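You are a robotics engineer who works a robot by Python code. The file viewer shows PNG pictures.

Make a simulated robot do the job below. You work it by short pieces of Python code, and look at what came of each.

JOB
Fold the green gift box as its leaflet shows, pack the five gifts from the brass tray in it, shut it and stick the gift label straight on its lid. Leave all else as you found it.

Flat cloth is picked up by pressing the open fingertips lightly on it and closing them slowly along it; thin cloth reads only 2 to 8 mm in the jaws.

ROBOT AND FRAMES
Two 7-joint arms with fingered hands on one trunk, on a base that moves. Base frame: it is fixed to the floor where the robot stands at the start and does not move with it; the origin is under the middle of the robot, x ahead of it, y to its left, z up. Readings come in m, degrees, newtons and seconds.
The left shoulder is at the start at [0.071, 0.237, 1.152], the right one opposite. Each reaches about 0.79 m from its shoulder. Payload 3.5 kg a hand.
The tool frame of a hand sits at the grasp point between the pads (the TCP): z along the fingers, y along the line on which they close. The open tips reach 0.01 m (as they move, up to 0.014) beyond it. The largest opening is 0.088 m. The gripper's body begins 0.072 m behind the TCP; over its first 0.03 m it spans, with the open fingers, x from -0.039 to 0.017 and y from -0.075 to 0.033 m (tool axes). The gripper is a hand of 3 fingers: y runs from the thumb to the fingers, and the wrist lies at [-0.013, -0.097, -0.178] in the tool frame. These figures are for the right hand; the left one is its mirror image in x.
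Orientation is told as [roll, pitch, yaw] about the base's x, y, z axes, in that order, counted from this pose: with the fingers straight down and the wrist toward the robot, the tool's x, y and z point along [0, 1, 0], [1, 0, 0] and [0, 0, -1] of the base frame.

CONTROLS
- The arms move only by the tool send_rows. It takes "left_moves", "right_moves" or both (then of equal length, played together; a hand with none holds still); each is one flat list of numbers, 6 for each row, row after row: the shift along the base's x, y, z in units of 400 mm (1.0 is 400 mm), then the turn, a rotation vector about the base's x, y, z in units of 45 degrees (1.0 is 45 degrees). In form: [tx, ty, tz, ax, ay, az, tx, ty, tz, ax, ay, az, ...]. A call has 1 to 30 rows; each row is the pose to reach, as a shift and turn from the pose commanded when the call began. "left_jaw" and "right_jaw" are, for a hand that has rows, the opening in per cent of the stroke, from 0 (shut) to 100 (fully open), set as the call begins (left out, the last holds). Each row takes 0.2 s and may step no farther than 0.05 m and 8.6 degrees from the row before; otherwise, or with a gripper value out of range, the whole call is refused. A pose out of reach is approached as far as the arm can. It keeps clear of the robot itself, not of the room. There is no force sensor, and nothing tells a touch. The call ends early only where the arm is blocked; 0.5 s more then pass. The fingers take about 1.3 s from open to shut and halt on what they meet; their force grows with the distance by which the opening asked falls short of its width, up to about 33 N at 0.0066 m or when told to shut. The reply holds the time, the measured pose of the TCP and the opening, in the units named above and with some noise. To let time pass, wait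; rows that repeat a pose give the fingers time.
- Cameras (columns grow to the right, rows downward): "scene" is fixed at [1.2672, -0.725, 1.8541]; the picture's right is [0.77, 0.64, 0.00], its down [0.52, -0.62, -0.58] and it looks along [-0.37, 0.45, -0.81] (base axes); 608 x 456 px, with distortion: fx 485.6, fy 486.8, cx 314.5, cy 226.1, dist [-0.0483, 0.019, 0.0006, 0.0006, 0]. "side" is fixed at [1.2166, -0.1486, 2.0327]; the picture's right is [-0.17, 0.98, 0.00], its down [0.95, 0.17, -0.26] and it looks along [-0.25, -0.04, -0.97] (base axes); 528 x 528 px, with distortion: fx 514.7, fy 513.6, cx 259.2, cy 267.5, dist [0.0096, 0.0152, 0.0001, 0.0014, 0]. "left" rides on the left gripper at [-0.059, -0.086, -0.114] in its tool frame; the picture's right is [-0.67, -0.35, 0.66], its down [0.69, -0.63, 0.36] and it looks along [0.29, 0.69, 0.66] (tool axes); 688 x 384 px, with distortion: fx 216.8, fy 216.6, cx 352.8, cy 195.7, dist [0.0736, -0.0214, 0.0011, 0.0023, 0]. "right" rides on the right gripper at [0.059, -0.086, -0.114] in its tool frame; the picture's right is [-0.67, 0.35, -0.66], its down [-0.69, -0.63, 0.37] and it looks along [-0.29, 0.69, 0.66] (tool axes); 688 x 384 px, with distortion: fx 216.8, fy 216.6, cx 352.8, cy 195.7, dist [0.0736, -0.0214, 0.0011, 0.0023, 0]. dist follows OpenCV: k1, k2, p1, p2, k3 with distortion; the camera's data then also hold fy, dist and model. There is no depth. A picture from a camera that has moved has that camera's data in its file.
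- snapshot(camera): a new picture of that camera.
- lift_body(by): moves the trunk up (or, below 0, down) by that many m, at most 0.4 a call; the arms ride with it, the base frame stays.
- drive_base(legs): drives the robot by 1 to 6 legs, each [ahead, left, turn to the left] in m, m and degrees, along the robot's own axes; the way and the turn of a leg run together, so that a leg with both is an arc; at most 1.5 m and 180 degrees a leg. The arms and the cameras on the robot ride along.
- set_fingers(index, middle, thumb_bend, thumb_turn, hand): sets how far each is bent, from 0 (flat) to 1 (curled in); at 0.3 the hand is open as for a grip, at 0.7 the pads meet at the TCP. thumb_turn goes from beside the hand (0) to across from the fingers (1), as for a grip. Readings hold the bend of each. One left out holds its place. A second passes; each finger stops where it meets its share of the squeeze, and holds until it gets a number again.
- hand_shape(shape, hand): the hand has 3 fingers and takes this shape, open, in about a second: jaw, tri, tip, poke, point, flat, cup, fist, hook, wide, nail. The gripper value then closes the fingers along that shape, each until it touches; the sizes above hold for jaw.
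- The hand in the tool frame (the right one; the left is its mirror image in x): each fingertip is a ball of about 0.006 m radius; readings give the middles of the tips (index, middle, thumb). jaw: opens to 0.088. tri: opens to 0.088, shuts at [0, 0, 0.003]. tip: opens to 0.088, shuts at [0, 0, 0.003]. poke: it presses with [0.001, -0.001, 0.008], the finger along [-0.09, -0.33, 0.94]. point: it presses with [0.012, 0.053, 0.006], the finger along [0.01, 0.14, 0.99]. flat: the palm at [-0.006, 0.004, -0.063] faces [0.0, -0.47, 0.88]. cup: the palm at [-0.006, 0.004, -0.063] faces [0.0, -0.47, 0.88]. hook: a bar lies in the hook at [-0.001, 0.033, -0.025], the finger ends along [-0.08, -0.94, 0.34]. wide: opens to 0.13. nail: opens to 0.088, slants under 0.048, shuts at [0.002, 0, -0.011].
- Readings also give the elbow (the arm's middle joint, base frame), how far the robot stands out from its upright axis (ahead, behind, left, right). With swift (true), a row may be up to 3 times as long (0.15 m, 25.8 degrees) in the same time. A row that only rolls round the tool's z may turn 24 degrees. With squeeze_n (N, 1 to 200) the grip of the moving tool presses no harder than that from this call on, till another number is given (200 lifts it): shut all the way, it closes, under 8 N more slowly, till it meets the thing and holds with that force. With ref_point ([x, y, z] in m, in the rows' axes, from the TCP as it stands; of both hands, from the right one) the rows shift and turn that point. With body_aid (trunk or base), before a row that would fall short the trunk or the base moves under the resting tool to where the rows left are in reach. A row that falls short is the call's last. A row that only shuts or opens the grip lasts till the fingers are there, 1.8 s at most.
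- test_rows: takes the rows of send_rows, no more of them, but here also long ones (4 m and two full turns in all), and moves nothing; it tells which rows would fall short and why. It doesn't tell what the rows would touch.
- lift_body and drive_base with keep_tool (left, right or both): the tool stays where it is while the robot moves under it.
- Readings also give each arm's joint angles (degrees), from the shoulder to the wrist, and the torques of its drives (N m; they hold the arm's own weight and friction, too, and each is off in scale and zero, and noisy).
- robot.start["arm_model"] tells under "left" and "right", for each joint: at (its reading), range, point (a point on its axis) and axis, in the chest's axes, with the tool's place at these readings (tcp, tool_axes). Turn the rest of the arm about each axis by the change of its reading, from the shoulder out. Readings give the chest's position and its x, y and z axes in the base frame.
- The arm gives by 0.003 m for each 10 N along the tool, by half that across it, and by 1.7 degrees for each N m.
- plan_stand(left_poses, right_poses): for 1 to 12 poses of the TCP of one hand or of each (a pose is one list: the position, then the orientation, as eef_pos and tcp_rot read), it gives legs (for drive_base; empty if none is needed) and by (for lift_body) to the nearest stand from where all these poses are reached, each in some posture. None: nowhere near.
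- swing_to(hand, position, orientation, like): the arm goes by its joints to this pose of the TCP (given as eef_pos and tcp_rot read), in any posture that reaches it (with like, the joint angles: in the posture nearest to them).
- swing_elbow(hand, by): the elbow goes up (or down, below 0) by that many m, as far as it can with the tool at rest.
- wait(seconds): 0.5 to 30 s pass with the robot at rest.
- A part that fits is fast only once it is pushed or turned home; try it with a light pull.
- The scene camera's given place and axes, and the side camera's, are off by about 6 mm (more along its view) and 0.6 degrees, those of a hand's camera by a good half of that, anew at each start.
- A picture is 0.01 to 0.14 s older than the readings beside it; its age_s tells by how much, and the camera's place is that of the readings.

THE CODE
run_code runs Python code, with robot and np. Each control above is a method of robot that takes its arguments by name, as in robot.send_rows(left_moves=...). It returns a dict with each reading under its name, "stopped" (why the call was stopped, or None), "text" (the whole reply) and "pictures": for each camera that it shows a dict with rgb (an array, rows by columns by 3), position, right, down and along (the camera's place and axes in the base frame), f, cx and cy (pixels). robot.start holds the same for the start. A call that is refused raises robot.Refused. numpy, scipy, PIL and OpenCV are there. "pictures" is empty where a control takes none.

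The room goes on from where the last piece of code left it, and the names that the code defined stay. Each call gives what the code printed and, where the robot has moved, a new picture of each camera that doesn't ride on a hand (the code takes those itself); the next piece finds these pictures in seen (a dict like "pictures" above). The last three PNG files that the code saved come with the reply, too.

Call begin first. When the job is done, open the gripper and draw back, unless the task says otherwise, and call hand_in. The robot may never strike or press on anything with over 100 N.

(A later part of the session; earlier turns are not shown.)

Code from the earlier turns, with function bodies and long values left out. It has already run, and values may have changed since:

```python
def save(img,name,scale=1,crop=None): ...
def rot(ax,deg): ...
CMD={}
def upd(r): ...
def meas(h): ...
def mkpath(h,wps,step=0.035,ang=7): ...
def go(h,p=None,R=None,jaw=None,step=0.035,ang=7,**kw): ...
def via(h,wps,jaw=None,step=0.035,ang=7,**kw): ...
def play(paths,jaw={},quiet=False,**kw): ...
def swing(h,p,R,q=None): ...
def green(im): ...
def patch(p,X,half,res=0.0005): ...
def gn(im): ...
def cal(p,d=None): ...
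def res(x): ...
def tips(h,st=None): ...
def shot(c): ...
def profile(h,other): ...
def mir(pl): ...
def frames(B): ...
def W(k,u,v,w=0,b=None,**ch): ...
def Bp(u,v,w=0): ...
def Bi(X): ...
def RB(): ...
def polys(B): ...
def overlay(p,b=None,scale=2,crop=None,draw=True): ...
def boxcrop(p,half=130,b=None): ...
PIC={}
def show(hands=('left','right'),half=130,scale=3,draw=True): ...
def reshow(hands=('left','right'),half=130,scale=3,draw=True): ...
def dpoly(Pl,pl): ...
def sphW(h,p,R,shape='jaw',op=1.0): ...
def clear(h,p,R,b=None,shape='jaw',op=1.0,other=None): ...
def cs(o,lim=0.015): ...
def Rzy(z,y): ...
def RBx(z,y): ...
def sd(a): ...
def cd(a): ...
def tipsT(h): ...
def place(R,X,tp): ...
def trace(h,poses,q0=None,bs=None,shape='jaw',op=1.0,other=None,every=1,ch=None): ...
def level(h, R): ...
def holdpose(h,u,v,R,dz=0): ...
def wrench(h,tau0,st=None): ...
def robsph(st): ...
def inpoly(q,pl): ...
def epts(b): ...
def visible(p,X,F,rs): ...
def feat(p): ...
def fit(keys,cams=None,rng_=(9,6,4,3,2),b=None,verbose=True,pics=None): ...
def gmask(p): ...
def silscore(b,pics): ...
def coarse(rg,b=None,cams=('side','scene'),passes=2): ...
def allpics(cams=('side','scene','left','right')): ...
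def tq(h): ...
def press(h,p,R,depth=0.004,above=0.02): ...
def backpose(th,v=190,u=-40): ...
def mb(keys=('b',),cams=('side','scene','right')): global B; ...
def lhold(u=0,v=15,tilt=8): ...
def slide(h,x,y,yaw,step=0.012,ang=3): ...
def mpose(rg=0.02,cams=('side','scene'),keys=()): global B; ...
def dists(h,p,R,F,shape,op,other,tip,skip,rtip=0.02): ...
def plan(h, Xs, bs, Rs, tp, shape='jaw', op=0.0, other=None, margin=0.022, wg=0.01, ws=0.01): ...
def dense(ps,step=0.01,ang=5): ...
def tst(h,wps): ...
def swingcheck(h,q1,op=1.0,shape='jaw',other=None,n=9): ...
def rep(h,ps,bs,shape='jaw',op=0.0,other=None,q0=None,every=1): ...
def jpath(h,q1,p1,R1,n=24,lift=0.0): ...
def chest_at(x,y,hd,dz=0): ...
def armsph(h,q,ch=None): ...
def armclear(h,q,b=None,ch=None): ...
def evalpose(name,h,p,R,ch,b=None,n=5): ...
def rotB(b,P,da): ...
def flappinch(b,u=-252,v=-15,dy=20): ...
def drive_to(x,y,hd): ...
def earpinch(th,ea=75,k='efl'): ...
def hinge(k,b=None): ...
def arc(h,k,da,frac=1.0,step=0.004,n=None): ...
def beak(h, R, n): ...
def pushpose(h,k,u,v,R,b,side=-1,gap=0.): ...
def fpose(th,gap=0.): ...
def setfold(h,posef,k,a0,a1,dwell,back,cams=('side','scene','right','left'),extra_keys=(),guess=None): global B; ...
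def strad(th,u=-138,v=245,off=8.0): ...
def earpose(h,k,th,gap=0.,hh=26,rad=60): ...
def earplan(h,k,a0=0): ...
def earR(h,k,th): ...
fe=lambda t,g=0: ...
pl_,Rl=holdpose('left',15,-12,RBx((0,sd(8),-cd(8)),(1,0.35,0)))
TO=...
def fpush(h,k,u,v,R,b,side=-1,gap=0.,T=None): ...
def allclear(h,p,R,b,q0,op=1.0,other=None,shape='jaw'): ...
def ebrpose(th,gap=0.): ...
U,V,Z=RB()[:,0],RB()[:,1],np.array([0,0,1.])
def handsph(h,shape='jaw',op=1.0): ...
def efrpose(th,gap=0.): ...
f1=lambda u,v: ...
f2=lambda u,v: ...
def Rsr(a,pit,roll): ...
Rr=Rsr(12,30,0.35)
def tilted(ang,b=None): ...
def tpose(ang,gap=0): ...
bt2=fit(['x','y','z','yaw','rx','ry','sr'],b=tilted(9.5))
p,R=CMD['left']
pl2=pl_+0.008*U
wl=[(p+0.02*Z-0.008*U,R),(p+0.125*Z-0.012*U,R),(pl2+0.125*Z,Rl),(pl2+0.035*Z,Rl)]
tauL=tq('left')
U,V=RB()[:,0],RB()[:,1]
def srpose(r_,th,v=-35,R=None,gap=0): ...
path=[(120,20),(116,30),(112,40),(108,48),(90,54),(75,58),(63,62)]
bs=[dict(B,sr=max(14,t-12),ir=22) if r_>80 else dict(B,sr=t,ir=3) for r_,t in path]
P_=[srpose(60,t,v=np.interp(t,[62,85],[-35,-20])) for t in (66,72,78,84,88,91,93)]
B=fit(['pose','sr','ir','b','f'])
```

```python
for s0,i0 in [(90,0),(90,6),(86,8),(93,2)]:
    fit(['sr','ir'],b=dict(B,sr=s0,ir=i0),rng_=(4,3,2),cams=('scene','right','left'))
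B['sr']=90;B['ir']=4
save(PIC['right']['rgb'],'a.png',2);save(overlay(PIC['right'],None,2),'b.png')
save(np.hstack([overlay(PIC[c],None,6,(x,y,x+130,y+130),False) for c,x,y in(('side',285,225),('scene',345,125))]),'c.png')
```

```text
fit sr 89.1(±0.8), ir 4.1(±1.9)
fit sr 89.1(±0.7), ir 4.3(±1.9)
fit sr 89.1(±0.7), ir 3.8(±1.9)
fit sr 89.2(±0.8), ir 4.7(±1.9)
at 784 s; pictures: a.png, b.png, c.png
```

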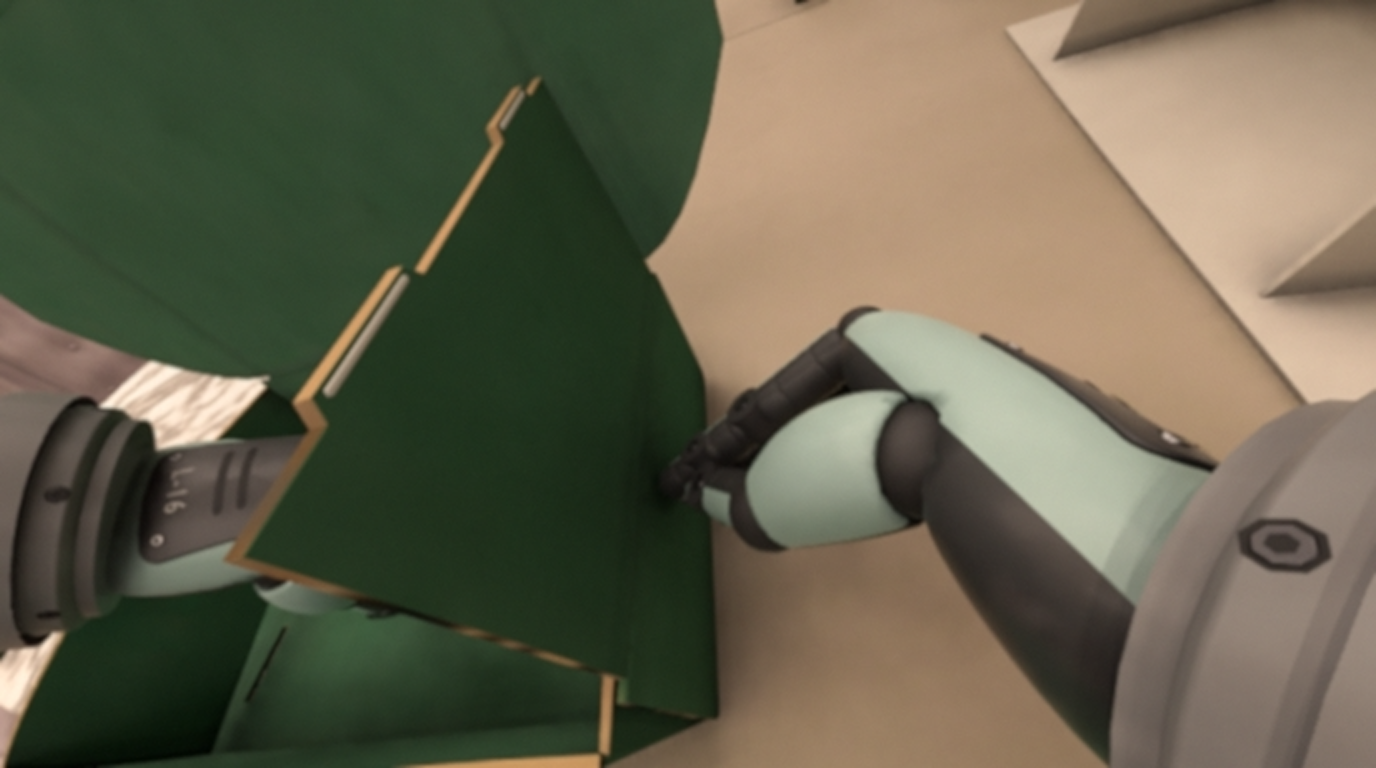

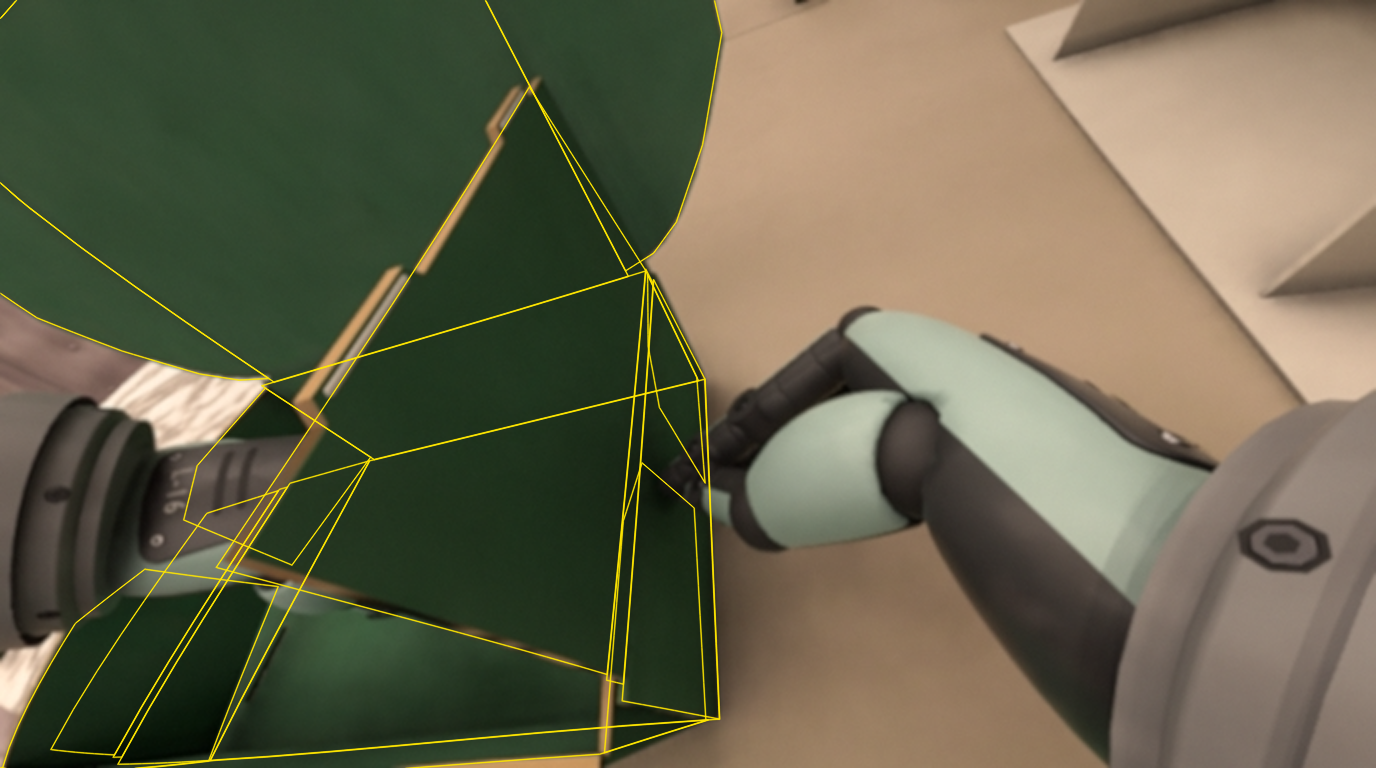

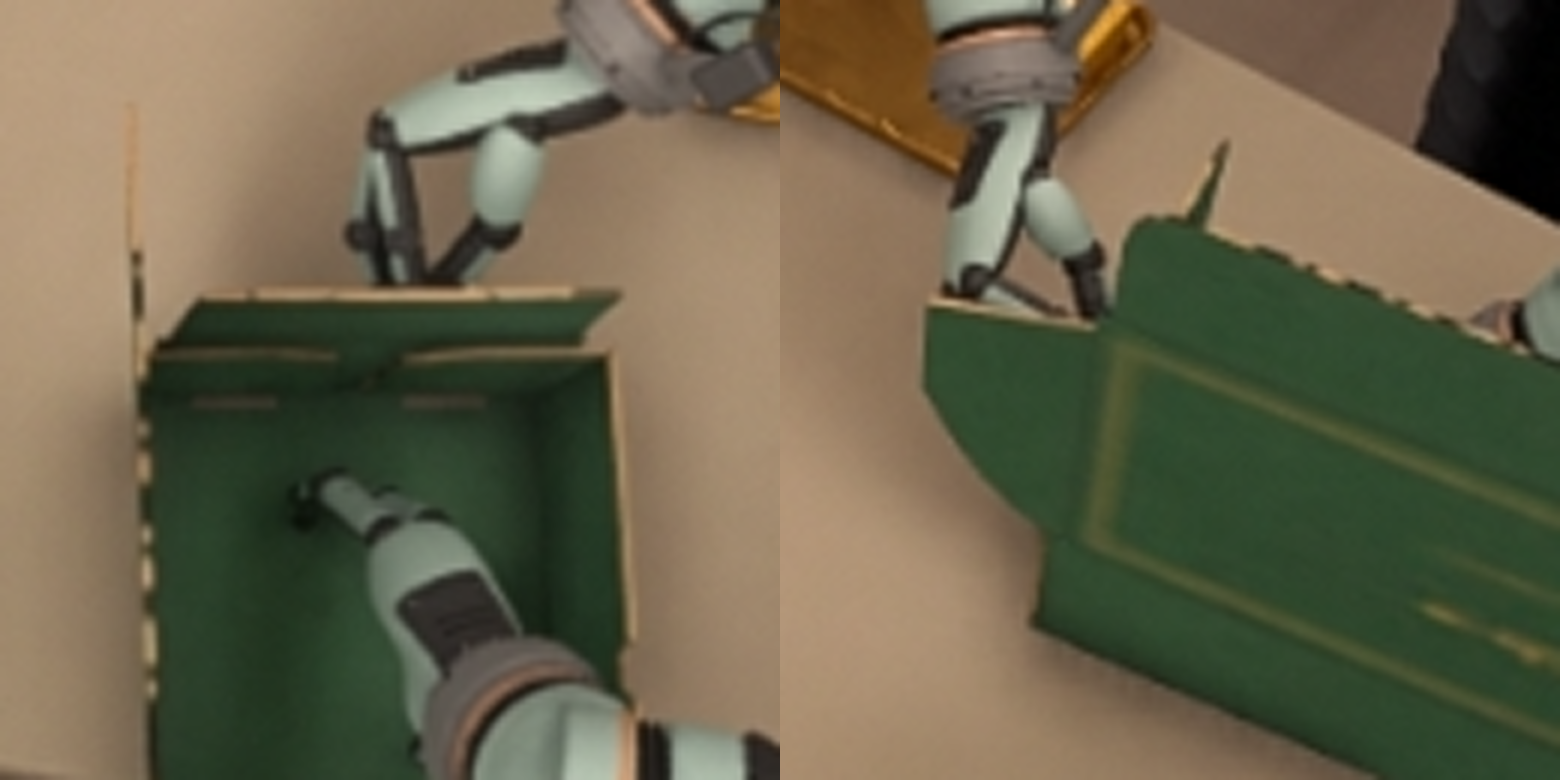

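```python
go('right',*srpose(60,95,-20),step=0.002,quiet=True);upd(robot.wait(seconds=30))
allpics();print(fit(['pose','sr','ir'],rng_=(4,3,2),cams=('scene','right','left'))['sr'])
r=play({'right':dense([CMD['right']]+[srpose(60,t,-20) for t in (88,80,70,60,52,45)],0.006)[1:]},quiet=True)
allpics();B['sr']=68;B['ir']=3;B=coarse({'sr':15},cams=('side','scene','right'));B=fit(['pose','sr','ir'],rng_=(5,4,3,2));reshow(('right',),half=150)
```

```text
fit x 1.0523(±0.2), y 0.0299(±0.2), yaw -169.9(±0.1), sr 90.2(±0.8), ir 4.2(±1.9)
90.1723645671424
coarse {'sr': 78.5}
fit x 1.0520(±0.2), y 0.0307(±0.1), yaw -169.6(±0.1), sr 75.7(±0.8), ir 2.0(±2.2)
at 822 s; pictures: scene, side, fix.png, right.png
```

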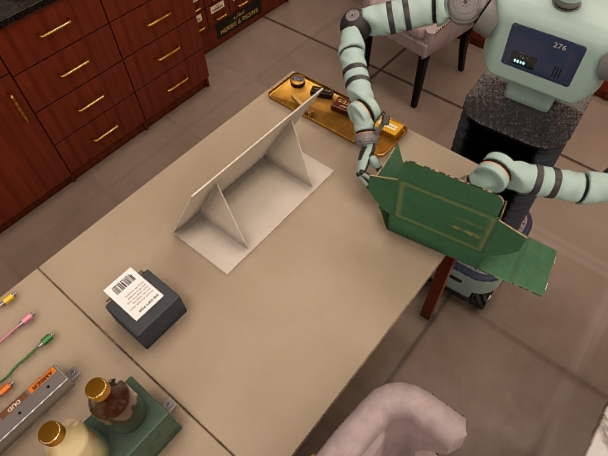

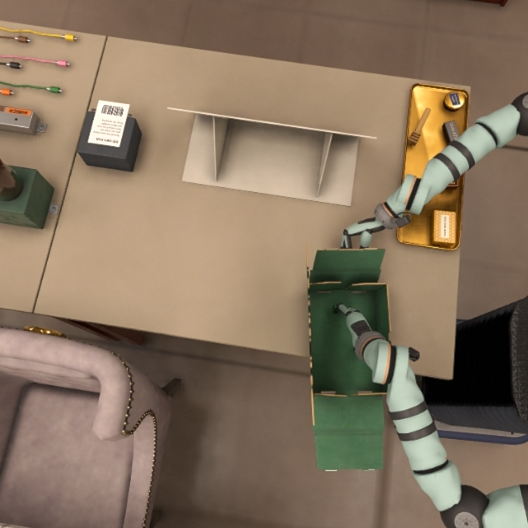

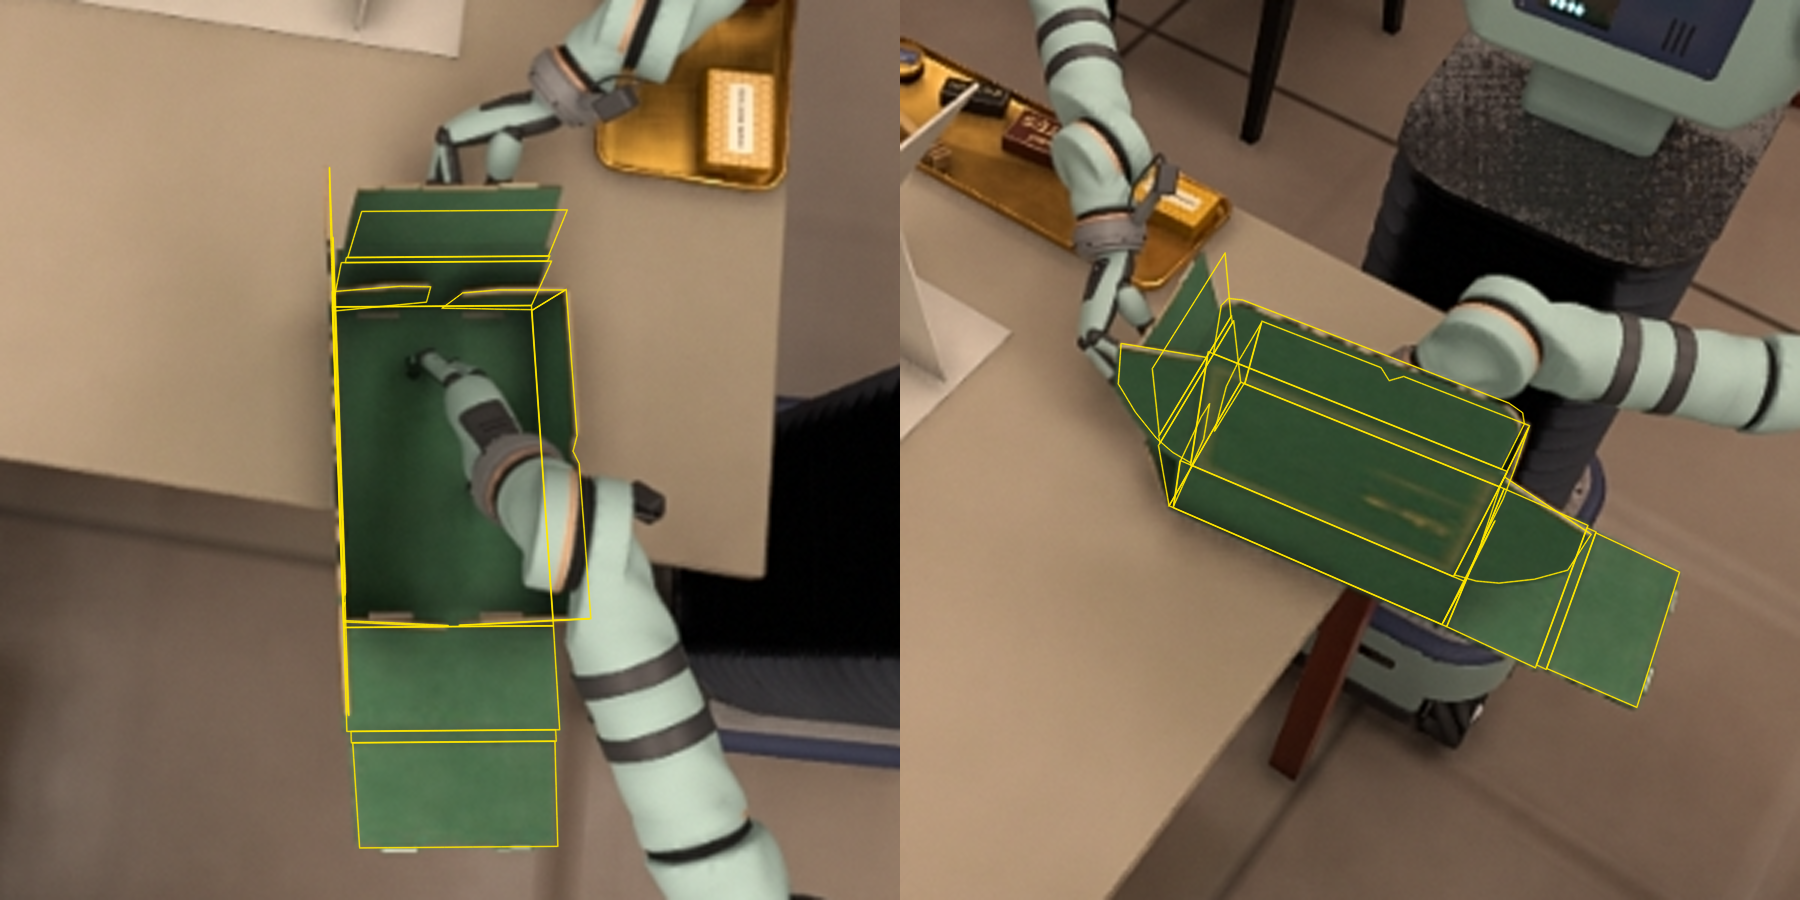

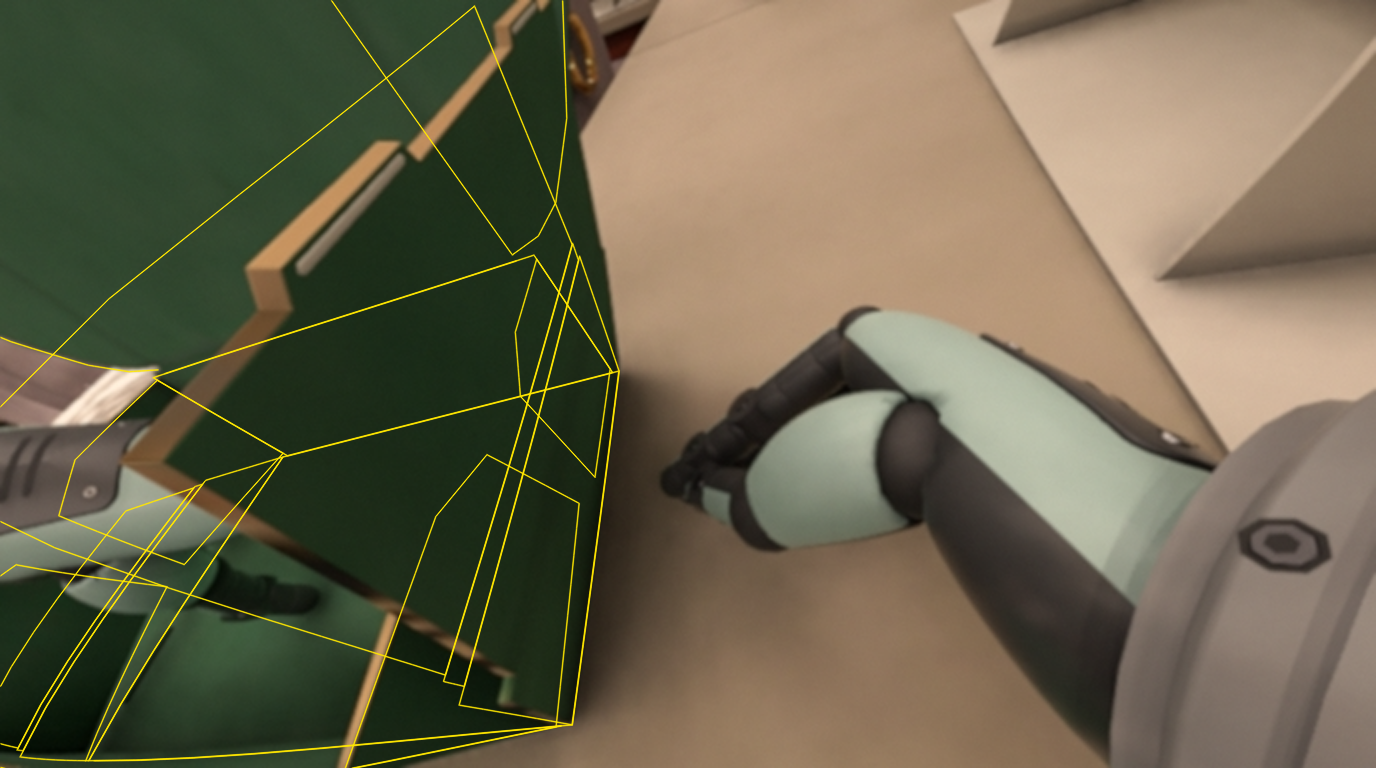

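```python
B['sr']=68;B=fit(['pose','sr','ir'],rng_=(4,3,2));U,V=RB()[:,0],RB()[:,1]
_tT=tipsT
def holdpose2(h,u,v,R):
    T0=TO[h]
    for _ in range(3):
        T=T0@R.T;f=T[:2][np.argmin(T[:2,2])];d=f-T[2];R=rot(np.cross(d,[0,0,1]),-np.degrees(np.arcsin(d[2]/np.linalg.norm(d))))@R
    T=T0@R.T;f=T[:2][np.argmin(T[:2,2])];return Bp(u,v,0)+[0,0,0.0065]-(f+T[2])/2,R
pr_,Rrh=holdpose2('right',25,-2,RBx((-0.05,0.0,-1),(-0.5,0.87,0)))
p,R=CMD['right']
wr=[(p+0.02*U-0.07*V+0.03*Z,R),(Bp(170,-135,130),Rsr(30,60,0.0)),(Bp(90,-110,140),Rrh),(pr_+0.125*Z,Rrh),(pr_+0.03*Z,Rrh)]
q=rep('right',mkpath('right',wr[:3],0.03),None,op=0.0,other=sphW('left',*meas('left')),every=2)
CM=dict(CMD);CMD['right']=wr[2];q=rep('right',mkpath('right',wr[3:]+[(pr_,Rrh)],0.03),None,op=1.0,q0=q,every=2);CMD.update(CM)
tst('right',wr)
```

```text
fit x 1.0522(±0.2), y 0.0308(±0.1), yaw -169.6(±0.1), sr 66.9(±0.5), ir 6.6(±1.2)
0 z [-0.85  0.17 -0.5 ] y [ 0.33  0.91 -0.25] [ 41  72 -51 109  70 -23  98]  elb [0.53 0.34 1.07] {} {}
2 z [-0.85  0.17 -0.5 ] y [ 0.33  0.91 -0.25] [ 31  80 -43 119  68 -23 101]  elb [0.51 0.38 1.09] {} {}
4 z [-0.71  0.2  -0.67] y [ 0.41  0.9  -0.16] [ 29  80 -32 131  59 -49 120]  elb [0.5  0.38 1.09] {} {}
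6 z [-0.53  0.24 -0.81] y [ 0.48  0.88 -0.06] [ 36  77 -31 141  64 -78 132]  elb [0.52 0.36 1.09] {} {}
8 z [-0.41  0.21 -0.89] y [0.41 0.91 0.02] [ 41  71 -30 141  71 -95 130] e0.025 elb [0.53 0.33 1.08] {} {}
10 z [-0.36  0.13 -0.92] y [0.21 0.98 0.06] [ 44  68 -31 141  74 -93 115]  elb [0.54 0.32 1.07] {} {}
12 z [-0.28  0.07 -0.96] y [0.   1.   0.08] [ 49  67 -34 137  78 -90 101]  elb [0.55 0.3  1.08] {} {}
14 z [-0.2   0.03 -0.98] y [-0.21  0.98  0.07] [ 55  65 -38 134  82 -88  87]  elb [0.57 0.29 1.09] {} {}
16 z [-0.1  0.  -1. ] y [-0.4   0.91  0.04] [ 61  62 -42 130  86 -87  74]  elb [0.58 0.27 1.09] {} {}
17 z [-0.05 -0.   -1.  ] y [-0.5   0.87  0.02] [ 64  61 -44 128  89 -87  68]  elb [0.59 0.26 1.1 ] {} {}
0 z [-0.05 -0.   -1.  ] y [-0.5   0.87  0.02] [ 67  57 -47 123  88 -87  67]  elb [0.61 0.24 1.1 ] {} {}
2 z [-0.05 -0.   -1.  ] y [-0.5   0.87  0.02] [ 71  50 -50 112  86 -86  64]  elb [0.65 0.22 1.1 ] {} {}
4 z [-0.05 -0.   -1.  ] y [-0.5   0.87  0.02] [ 75  42 -52 100  84 -84  59]  elb [0.69 0.2  1.1 ] {} {}
6 z [-0.05 -0.   -1.  ] y [-0.5   0.87  0.02] [ 70  40 -53  99  78 -80  57]  elb [0.69 0.21 1.07] {} {}
8 z [-0.05 -0.   -1.  ] y [-0.5   0.87  0.02] [ 64  38 -54  97  71 -75  54]  elb [0.69 0.22 1.04] {} {'Air': 38}
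9 z [-0.05 -0.   -1.  ] y [-0.5   0.87  0.02] [ 61  36 -54  95  67 -72  51]  elb [0.7  0.23 1.02] {'base': -1, 'table': 3} {'Air': 23}
every row is in reach
at 824 s; pictures: scene, side
```

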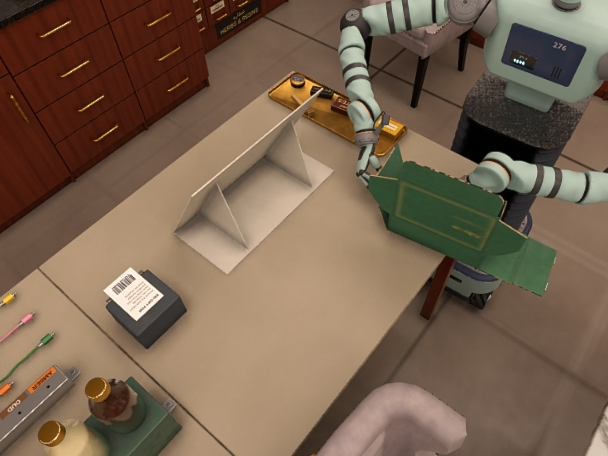

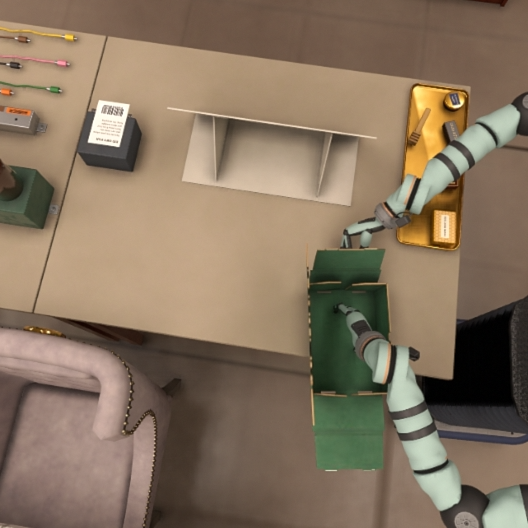

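```python
def Rsl(a,pit,roll): return RBx((cd(a)*cd(pit),sd(a)*cd(pit),-sd(pit)),(-sd(a),cd(a),-roll))
Rll=Rsl(15,22,0.2)
p,R=CMD['left']
wl=[(p+0.03*Z,R),(p+0.125*Z,R),(Bp(-200,-40,135),RBx((0.3,0.1,-1),(0.45,0.9,0))),(Bp(-310,-45,70),Rll),(Bp(-310,-40,-48),Rll),(Bp(-240,-30,-48),Rll)]
q=rep('left',mkpath('left',wl,0.03),None,op=0.0,every=3);tst('left',wl)
p,R=CMD['right']
wr=[(p+0.035*U-0.01*V+0.03*Z,R),(Bp(225,-40,150),Rsr(5,55,0.1)),(Bp(190,-25,195),RBx((-0.2,0.05,-1),(-0.2,1,0))),(pr_+0.185*Z+0.04*U,Rrh),(pr_+0.125*Z,Rrh),(pr_+0.03*Z,Rrh)]
q=rep('right',mkpath('right',wr,0.03),None,op=0.0,every=3);tst('right',wr)
```

```text
0 z [-0.02  0.13 -0.99] y [0.94 0.34 0.02] [ 69  29 -56  87  78 -69  19]  elb [1.34 0.26 1.04] {} {}
3 z [-0.02  0.13 -0.99] y [0.94 0.34 0.02] [ 76  31 -54  90  86 -77  23]  elb [1.34 0.25 1.08] {} {}
6 z [ 0.05  0.1  -0.99] y [0.86 0.51 0.09] [ 72  43 -50 104  85 -77  38]  elb [1.4  0.27 1.08] {} {}
9 z [ 0.17  0.08 -0.98] y [0.66 0.73 0.17] [ 61  59 -43 118  80 -71  54]  elb [1.48 0.33 1.08] {} {}
12 z [ 0.29  0.1  -0.95] y [0.4  0.89 0.21] [ 46  74 -33 127  75 -63  67]  elb [1.53 0.41 1.1 ] {} {}
15 z [ 0.51  0.07 -0.86] y [0.17 0.97 0.18] [ 31  78 -25 125  72 -47  72]  elb [1.55 0.46 1.09] {} {}
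18 z [ 0.7   0.09 -0.7 ] y [-0.04  0.99  0.09] [ 16  78 -18 123  70 -34  78]  elb [1.55 0.5  1.08] {} {}
21 z [ 0.84  0.17 -0.51] y [-0.22  0.97 -0.05] [  5  75 -12 119  71 -24  83]  elb [1.55 0.54 1.06] {} {}
24 z [ 0.9   0.24 -0.37] y [-0.32  0.93 -0.17] [  0  70 -14 114  73 -15  80]  elb [1.54 0.55 1.03] {} {}
27 z [ 0.9   0.24 -0.37] y [-0.32  0.93 -0.17] [ 15  72 -45 101  74   9  68]  elb [1.54 0.51 1.04] {} {}
30 z [ 0.9   0.24 -0.37] y [-0.32  0.93 -0.17] [  6  44 -18 103  62 -23  74]  elb [1.46 0.54 0.92] {'il': 4} {}
every row is in reach
0 z [-0.85  0.17 -0.5 ] y [ 0.33  0.91 -0.25] [ 46  73 -55 104  79 -21  89]  elb [0.53 0.33 1.08] {} {}
3 z [-0.76  0.11 -0.64] y [ 0.26  0.95 -0.15] [ 49  80 -50 109  91 -32  78]  elb [0.52 0.34 1.12] {} {}
6 z [-0.57  0.05 -0.82] y [ 0.13  0.99 -0.03] [ 55  83 -45 111  97 -48  71]  elb [0.52 0.34 1.15] {} {}
9 z [-0.35  0.03 -0.93] y [-0.05  1.    0.05] [ 63  77 -44 111  95 -64  67]  elb [0.54 0.3  1.15] {} {}
12 z [-0.17  0.04 -0.99] y [-0.25  0.97  0.08] [ 72  69 -46 110  95 -76  62]  elb [0.58 0.27 1.15] {} {}
15 z [-0.08  0.01 -1.  ] y [-0.44  0.9   0.04] [ 79  56 -50 104  96 -83  58]  elb [0.64 0.22 1.15] {} {}
18 z [-0.05 -0.   -1.  ] y [-0.5   0.87  0.02] [ 79  46 -54 101  89 -82  58]  elb [0.68 0.2  1.12] {} {}
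21 z [-0.05 -0.   -1.  ] y [-0.5   0.87  0.02] [ 72  41 -56  99  78 -77  57]  elb [0.69 0.21 1.08] {} {}
23 z [-0.05 -0.   -1.  ] y [-0.5   0.87  0.02] [ 66  39 -56  97  71 -73  54]  elb [0.69 0.22 1.04] {} {'Air': 39}
every row is in reach
at 826 s; pictures: scene, side
```

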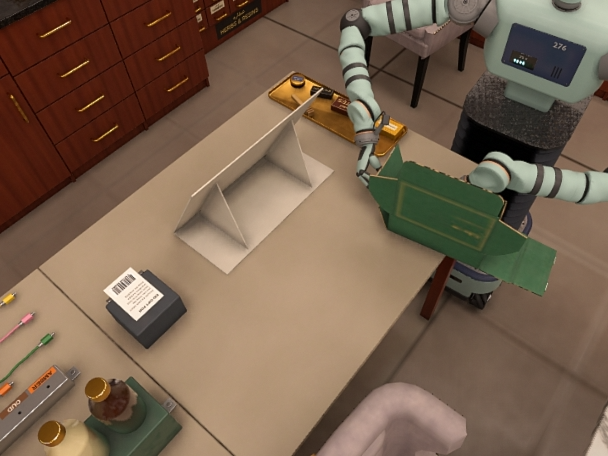

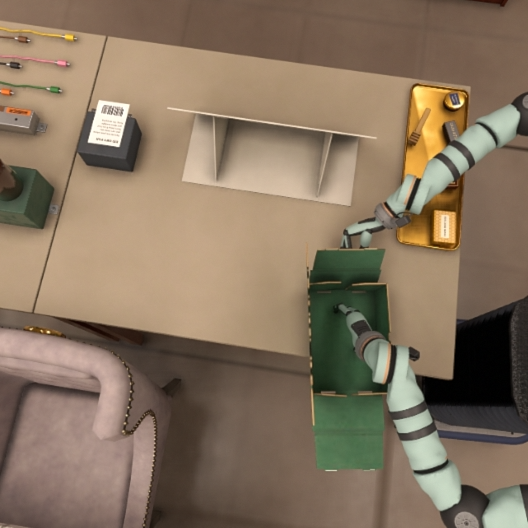

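```python
via('left',wl[:2],step=0.02,quiet=True);via('left',wl[2:3],jaw=0,step=0.03)
via('right',wr[:3],step=0.03,quiet=True);via('right',wr[3:5],jaw=100,step=0.03)
allpics(('side','scene'));B=fit(['pose'])
pr_,Rrh=holdpose2('right',25,-2,RBx((-0.05,0.0,-1),(-0.5,0.87,0)))
go('right',pr_+0.03*Z,Rrh,step=0.025)
dz=meas('right')[0][2]-CMD['right'][0][2]
tauR=press('right',pr_-dz*Z,Rrh,0.006,0.03)
show(('right',),half=150)
```

```text
left [1.242  0.1066 0.9869] [-12.5, -11.6, -103.7] w 0.0107 err [ 0.2  0.5 -0.6] 0.6 q [ 45  74 -32 127  76 -64  67]
right [1.0302 0.0308 0.9901] [2.3, -1.1, -49.7] w 0.0802 err [-0.4 -0.3  3.9] 0.3 q [ 85  48 -65 102  87 -73  61]
fit x 1.0520(±0.2), y 0.0309(±0.2), yaw -169.6(±0.1)
right [1.0293 0.0317 0.8948] [2.3, -1.0, -49.7] w 0.0802 err [-1.1  0.4  3.6] 0.4 q [ 75  44 -68  99  73 -65  60]
press right [ 0.3 -0.9 -9.9] [0.8611 0.8591 0.8585]
at 843 s; pictures: scene, side, fix.png, right.png
```

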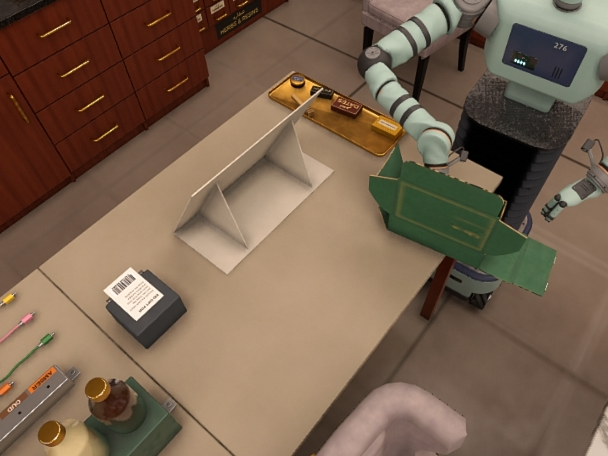

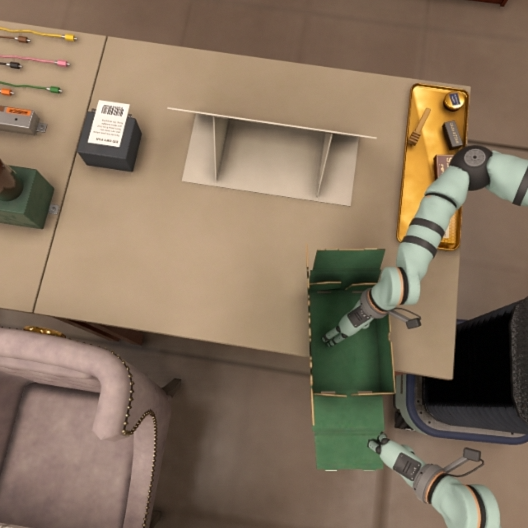

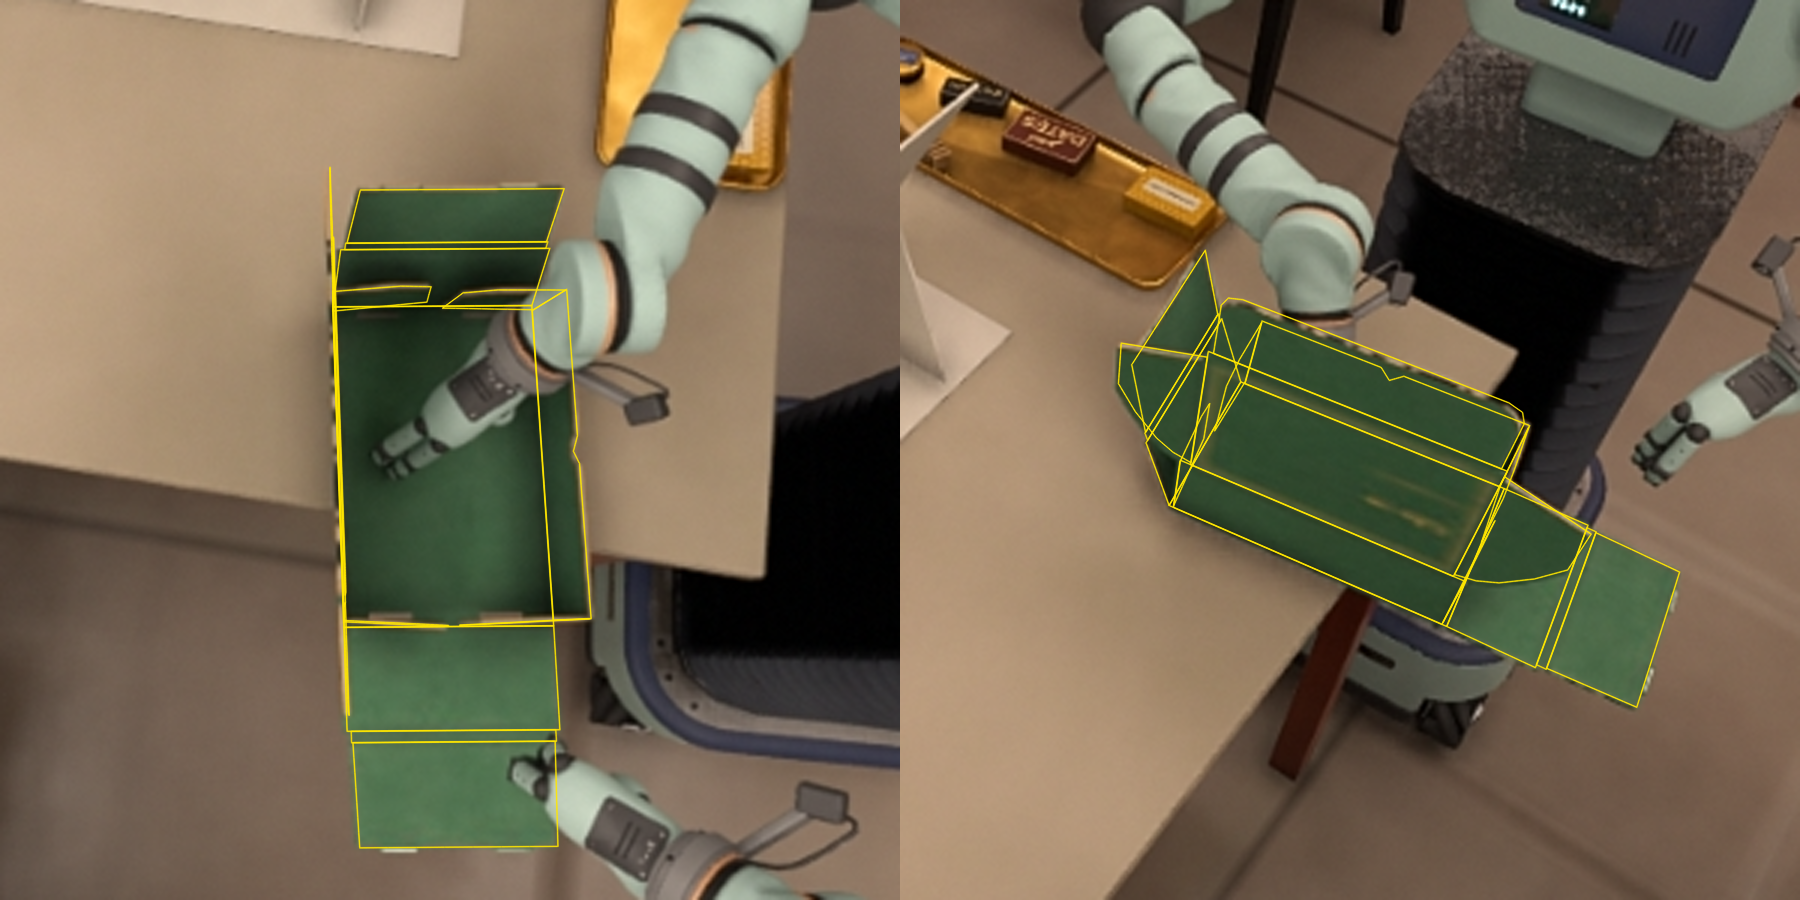

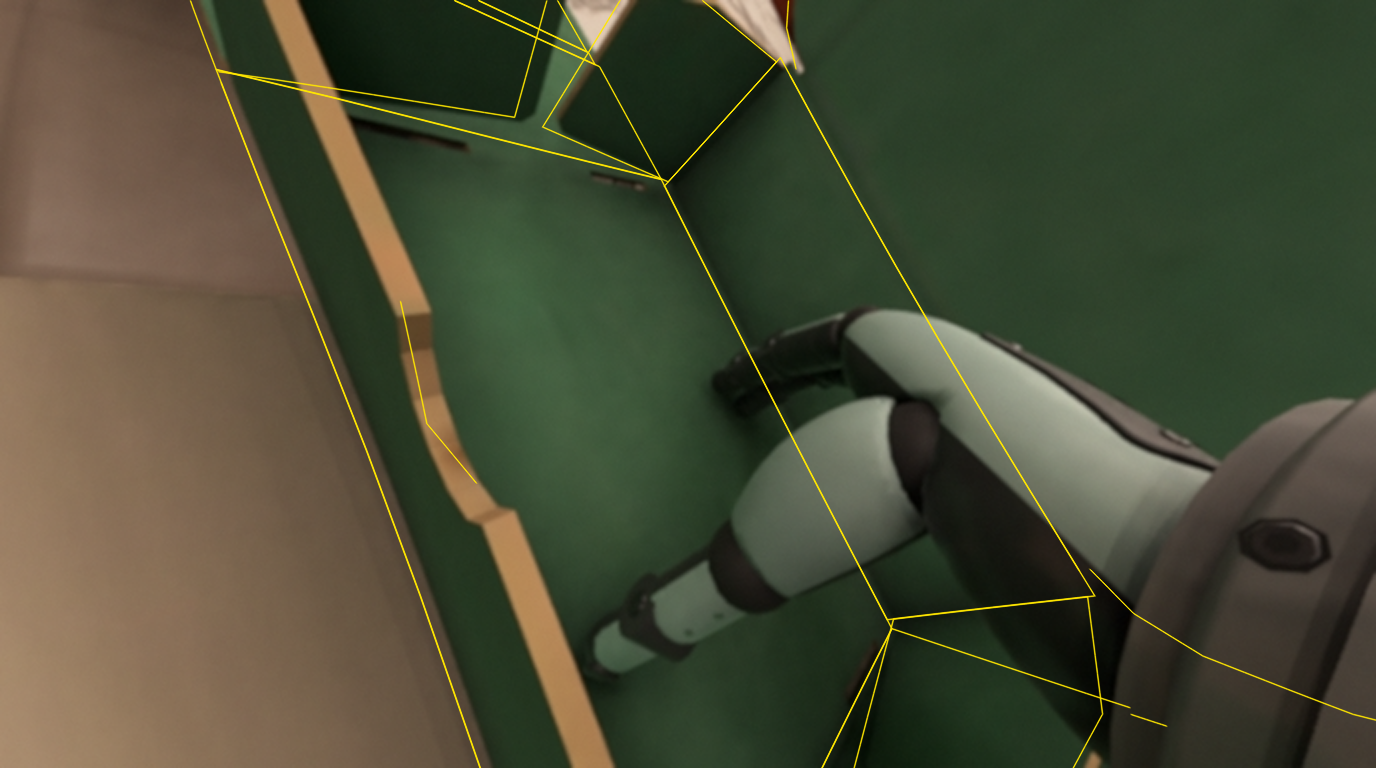

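```python
Rll=Rsl(10,30,0.25);print(tipsT('left'))
def slpose(r_,th,v=-25,R=None,gap=0):
    R=Rll if R is None else R
    n=RB()@np.array([sd(th),0,cd(th)]);X=Bp(-122-r_*cd(th),v,r_*sd(th))-n*(0.0026+gap*0.001)
    return X-R@beak('left',R,n),R
wl=[(Bp(-310,-40,70),Rll),(Bp(-305,-25,-56),Rll),(Bp(-248,-25,-52),Rll)]
q=rep('left',mkpath('left',wl,0.03),None,op=0.0,every=4)
via('left',wl,step=0.03)
path=[(128,-12),(124,0),(121,10),(118,20),(116,30),(112,40),(108,48),(90,54),(75,58),(63,62)]
r=play({'left':dense([CMD['left']]+[slpose(*a) for a in path],0.006)[1:]})
allpics();B['sl']=59;B['il']=4;B=fit(['pose','sl','il'],rng_=(6,4,3,2));reshow(('left',),half=150)
```

```text
[[-0.005   0.0001  0.0024]
 [ 0.0109  0.001   0.0024]
 [ 0.0015  0.0027  0.0001]]
0 z [ 0.36  0.07 -0.93] y [0.32 0.93 0.2 ] [ 41  74 -30 126  75 -60  69]  elb [1.54 0.43 1.09] {} {}
4 z [ 0.62  0.05 -0.78] y [0.02 1.   0.08] [ 23  78 -21 123  74 -43  77]  elb [1.55 0.48 1.08] {} {}
8 z [ 0.82  0.12 -0.56] y [-0.22  0.97 -0.12] [  8  78 -14 118  77 -29  83]  elb [1.55 0.53 1.07] {} {}
12 z [ 0.85  0.15 -0.5 ] y [-0.27  0.94 -0.18] [  9  68 -23 107  78 -21  72]  elb [1.54 0.52 1.02] {} {}
16 z [ 0.85  0.15 -0.5 ] y [-0.27  0.94 -0.18] [ 12  53 -24 103  61 -27  81]  elb [1.49 0.51 0.95] {'il': 5} {}
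left [1.2913 0.1001 0.8008] [-59.3, 10.9, -63.7] w 0.0 err [-0.1 -0.1  0.3] 0.5 q [ 11  52 -23 104  63 -29  79]
left [1.2083 0.087  0.9007] [-59.3, 10.8, -63.7] w 0.0 err [-0.2  0.7 -0. ] 0.4 q [ 20  46 -21 120  52 -56 109]
fit x 1.0509(±0.2), y 0.0297(±0.1), yaw -169.0(±0.1), sl 60.9(±0.4), il -5.3(±1.0)
at 857 s; pictures: scene, side, fix.png, left.png
```

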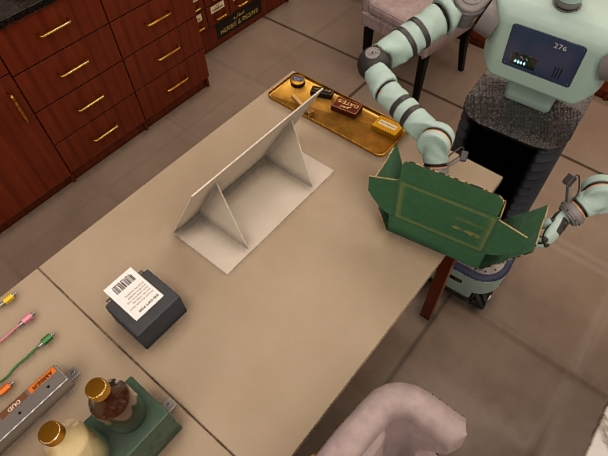

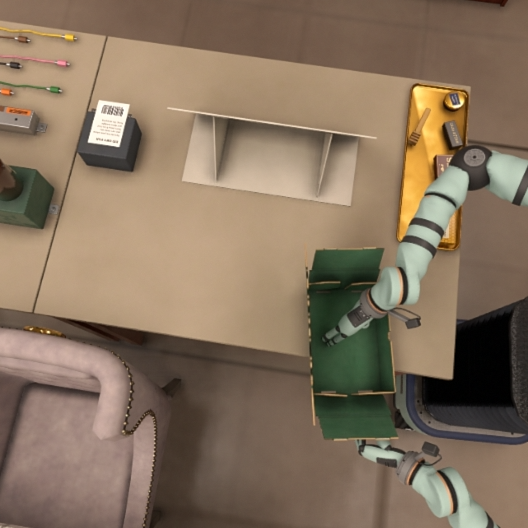

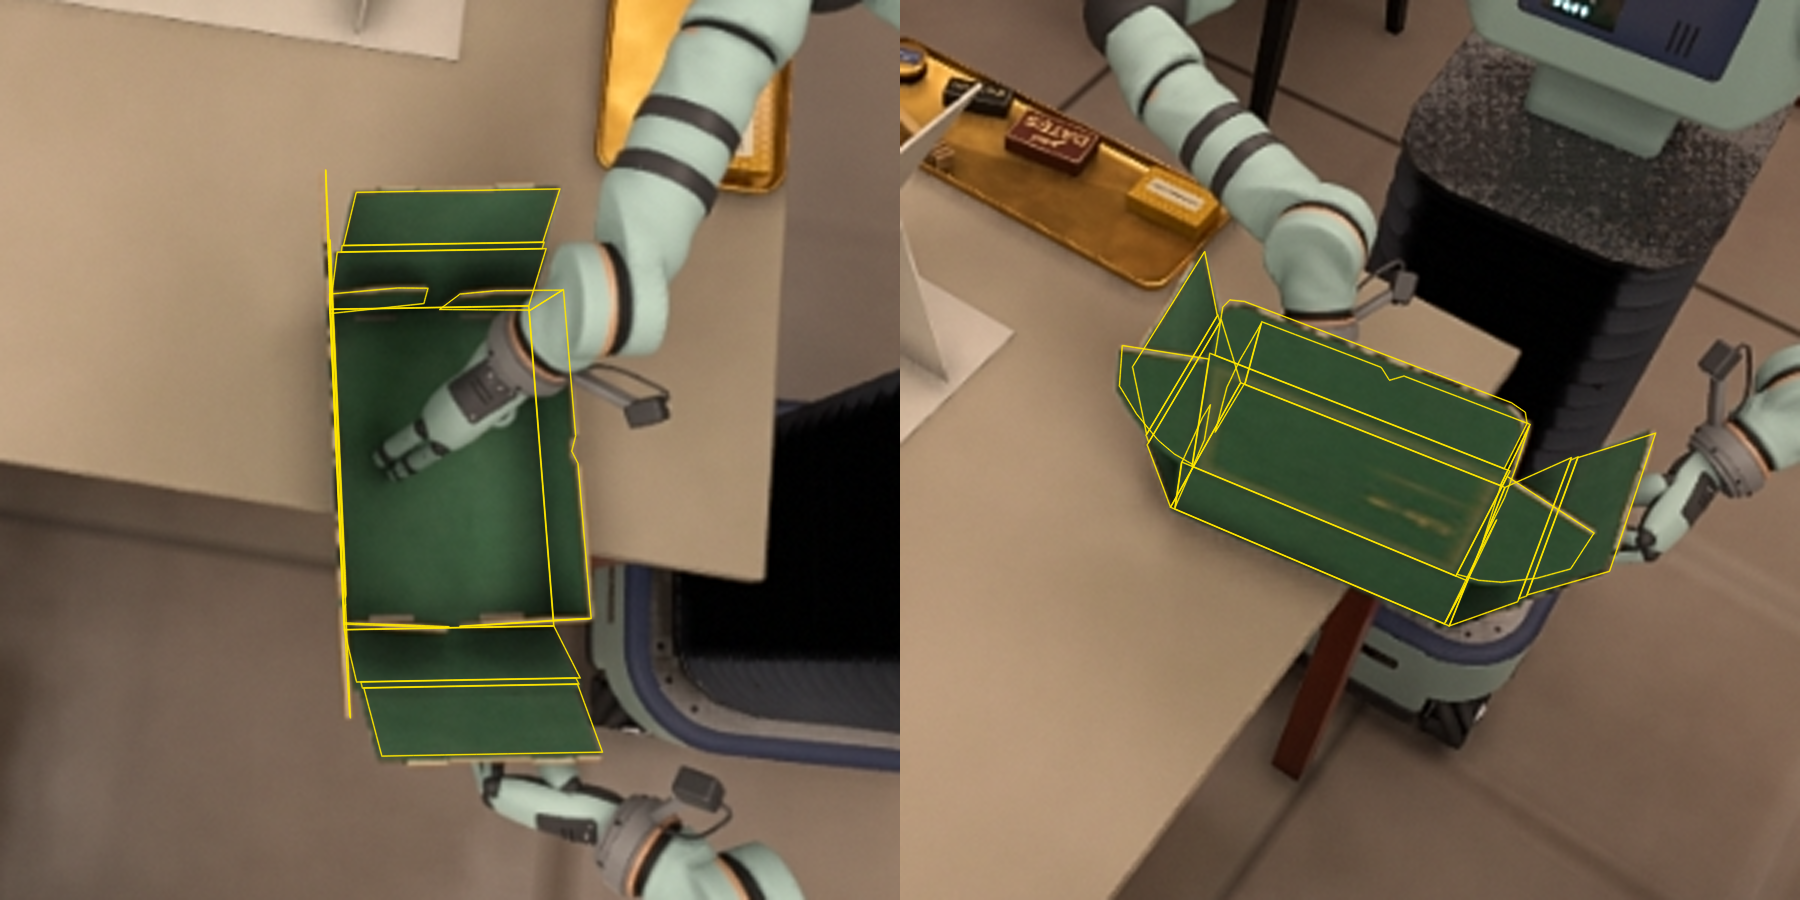

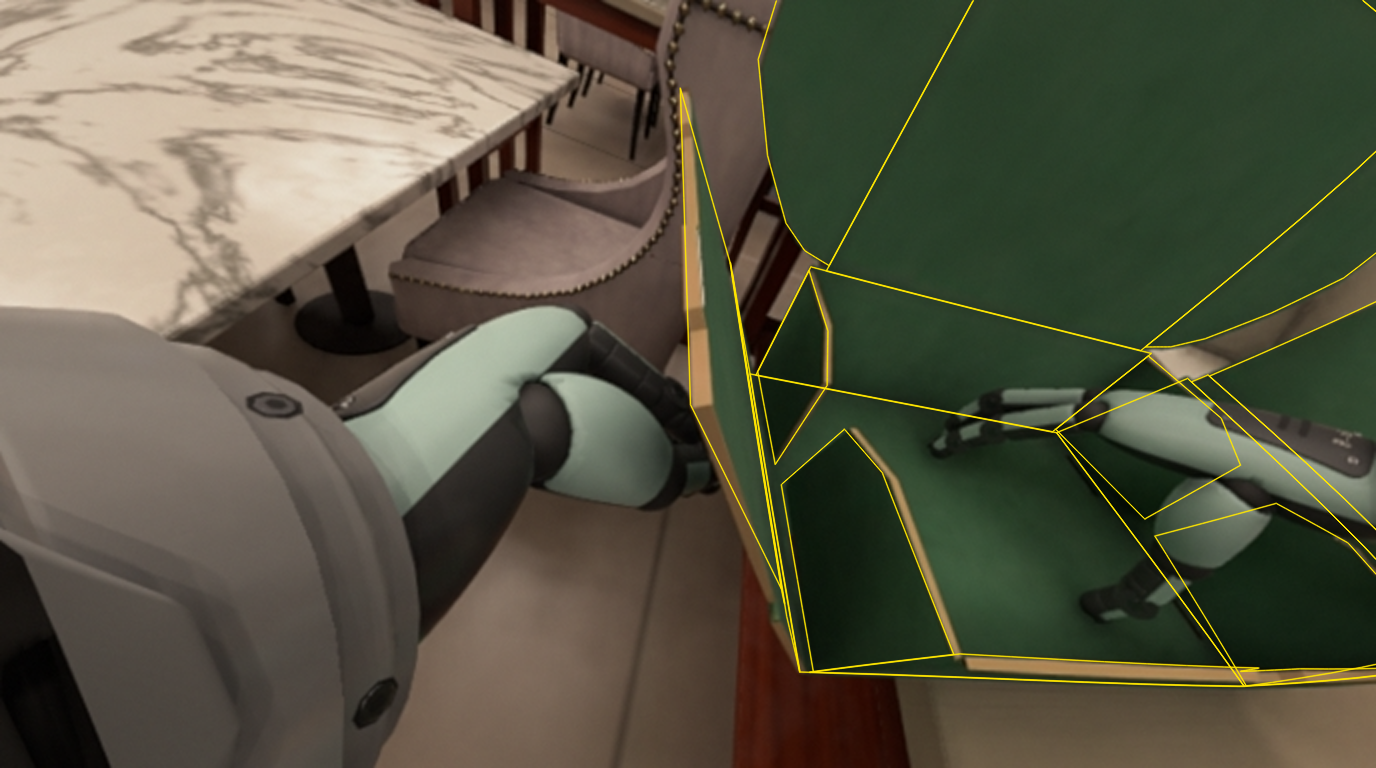

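```python
B['il']=0;U,V=RB()[:,0],RB()[:,1]
P_=[slpose(60,t,v=-15) for t in (66,72,78,84,88,91,93)]
r=play({'left':dense([CMD['left']]+P_,0.005)[1:]})
allpics();B['sl']=89;B['il']=1;B=fit(['pose','sl','il'],rng_=(4,3,2));reshow(('left','right'),half=150)
upd(robot.wait(seconds=25));print(np.round(wrench('right',tauR),1))
```

```text
left [1.177  0.0699 0.9092] [-59.3, 10.8, -63.7] w 0.0 err [-0.7  0.  -0.1] 0.4 q [ 25  41 -23 119  50 -62 113]
fit x 1.0504(±0.2), y 0.0287(±0.1), yaw -168.7(±0.1), sl 89.1(±0.4), il 2.3(±1.0)
[  1.4  -0.3 -10.9]
at 890 s; pictures: scene, side, fix.png, left.png, right.png
```

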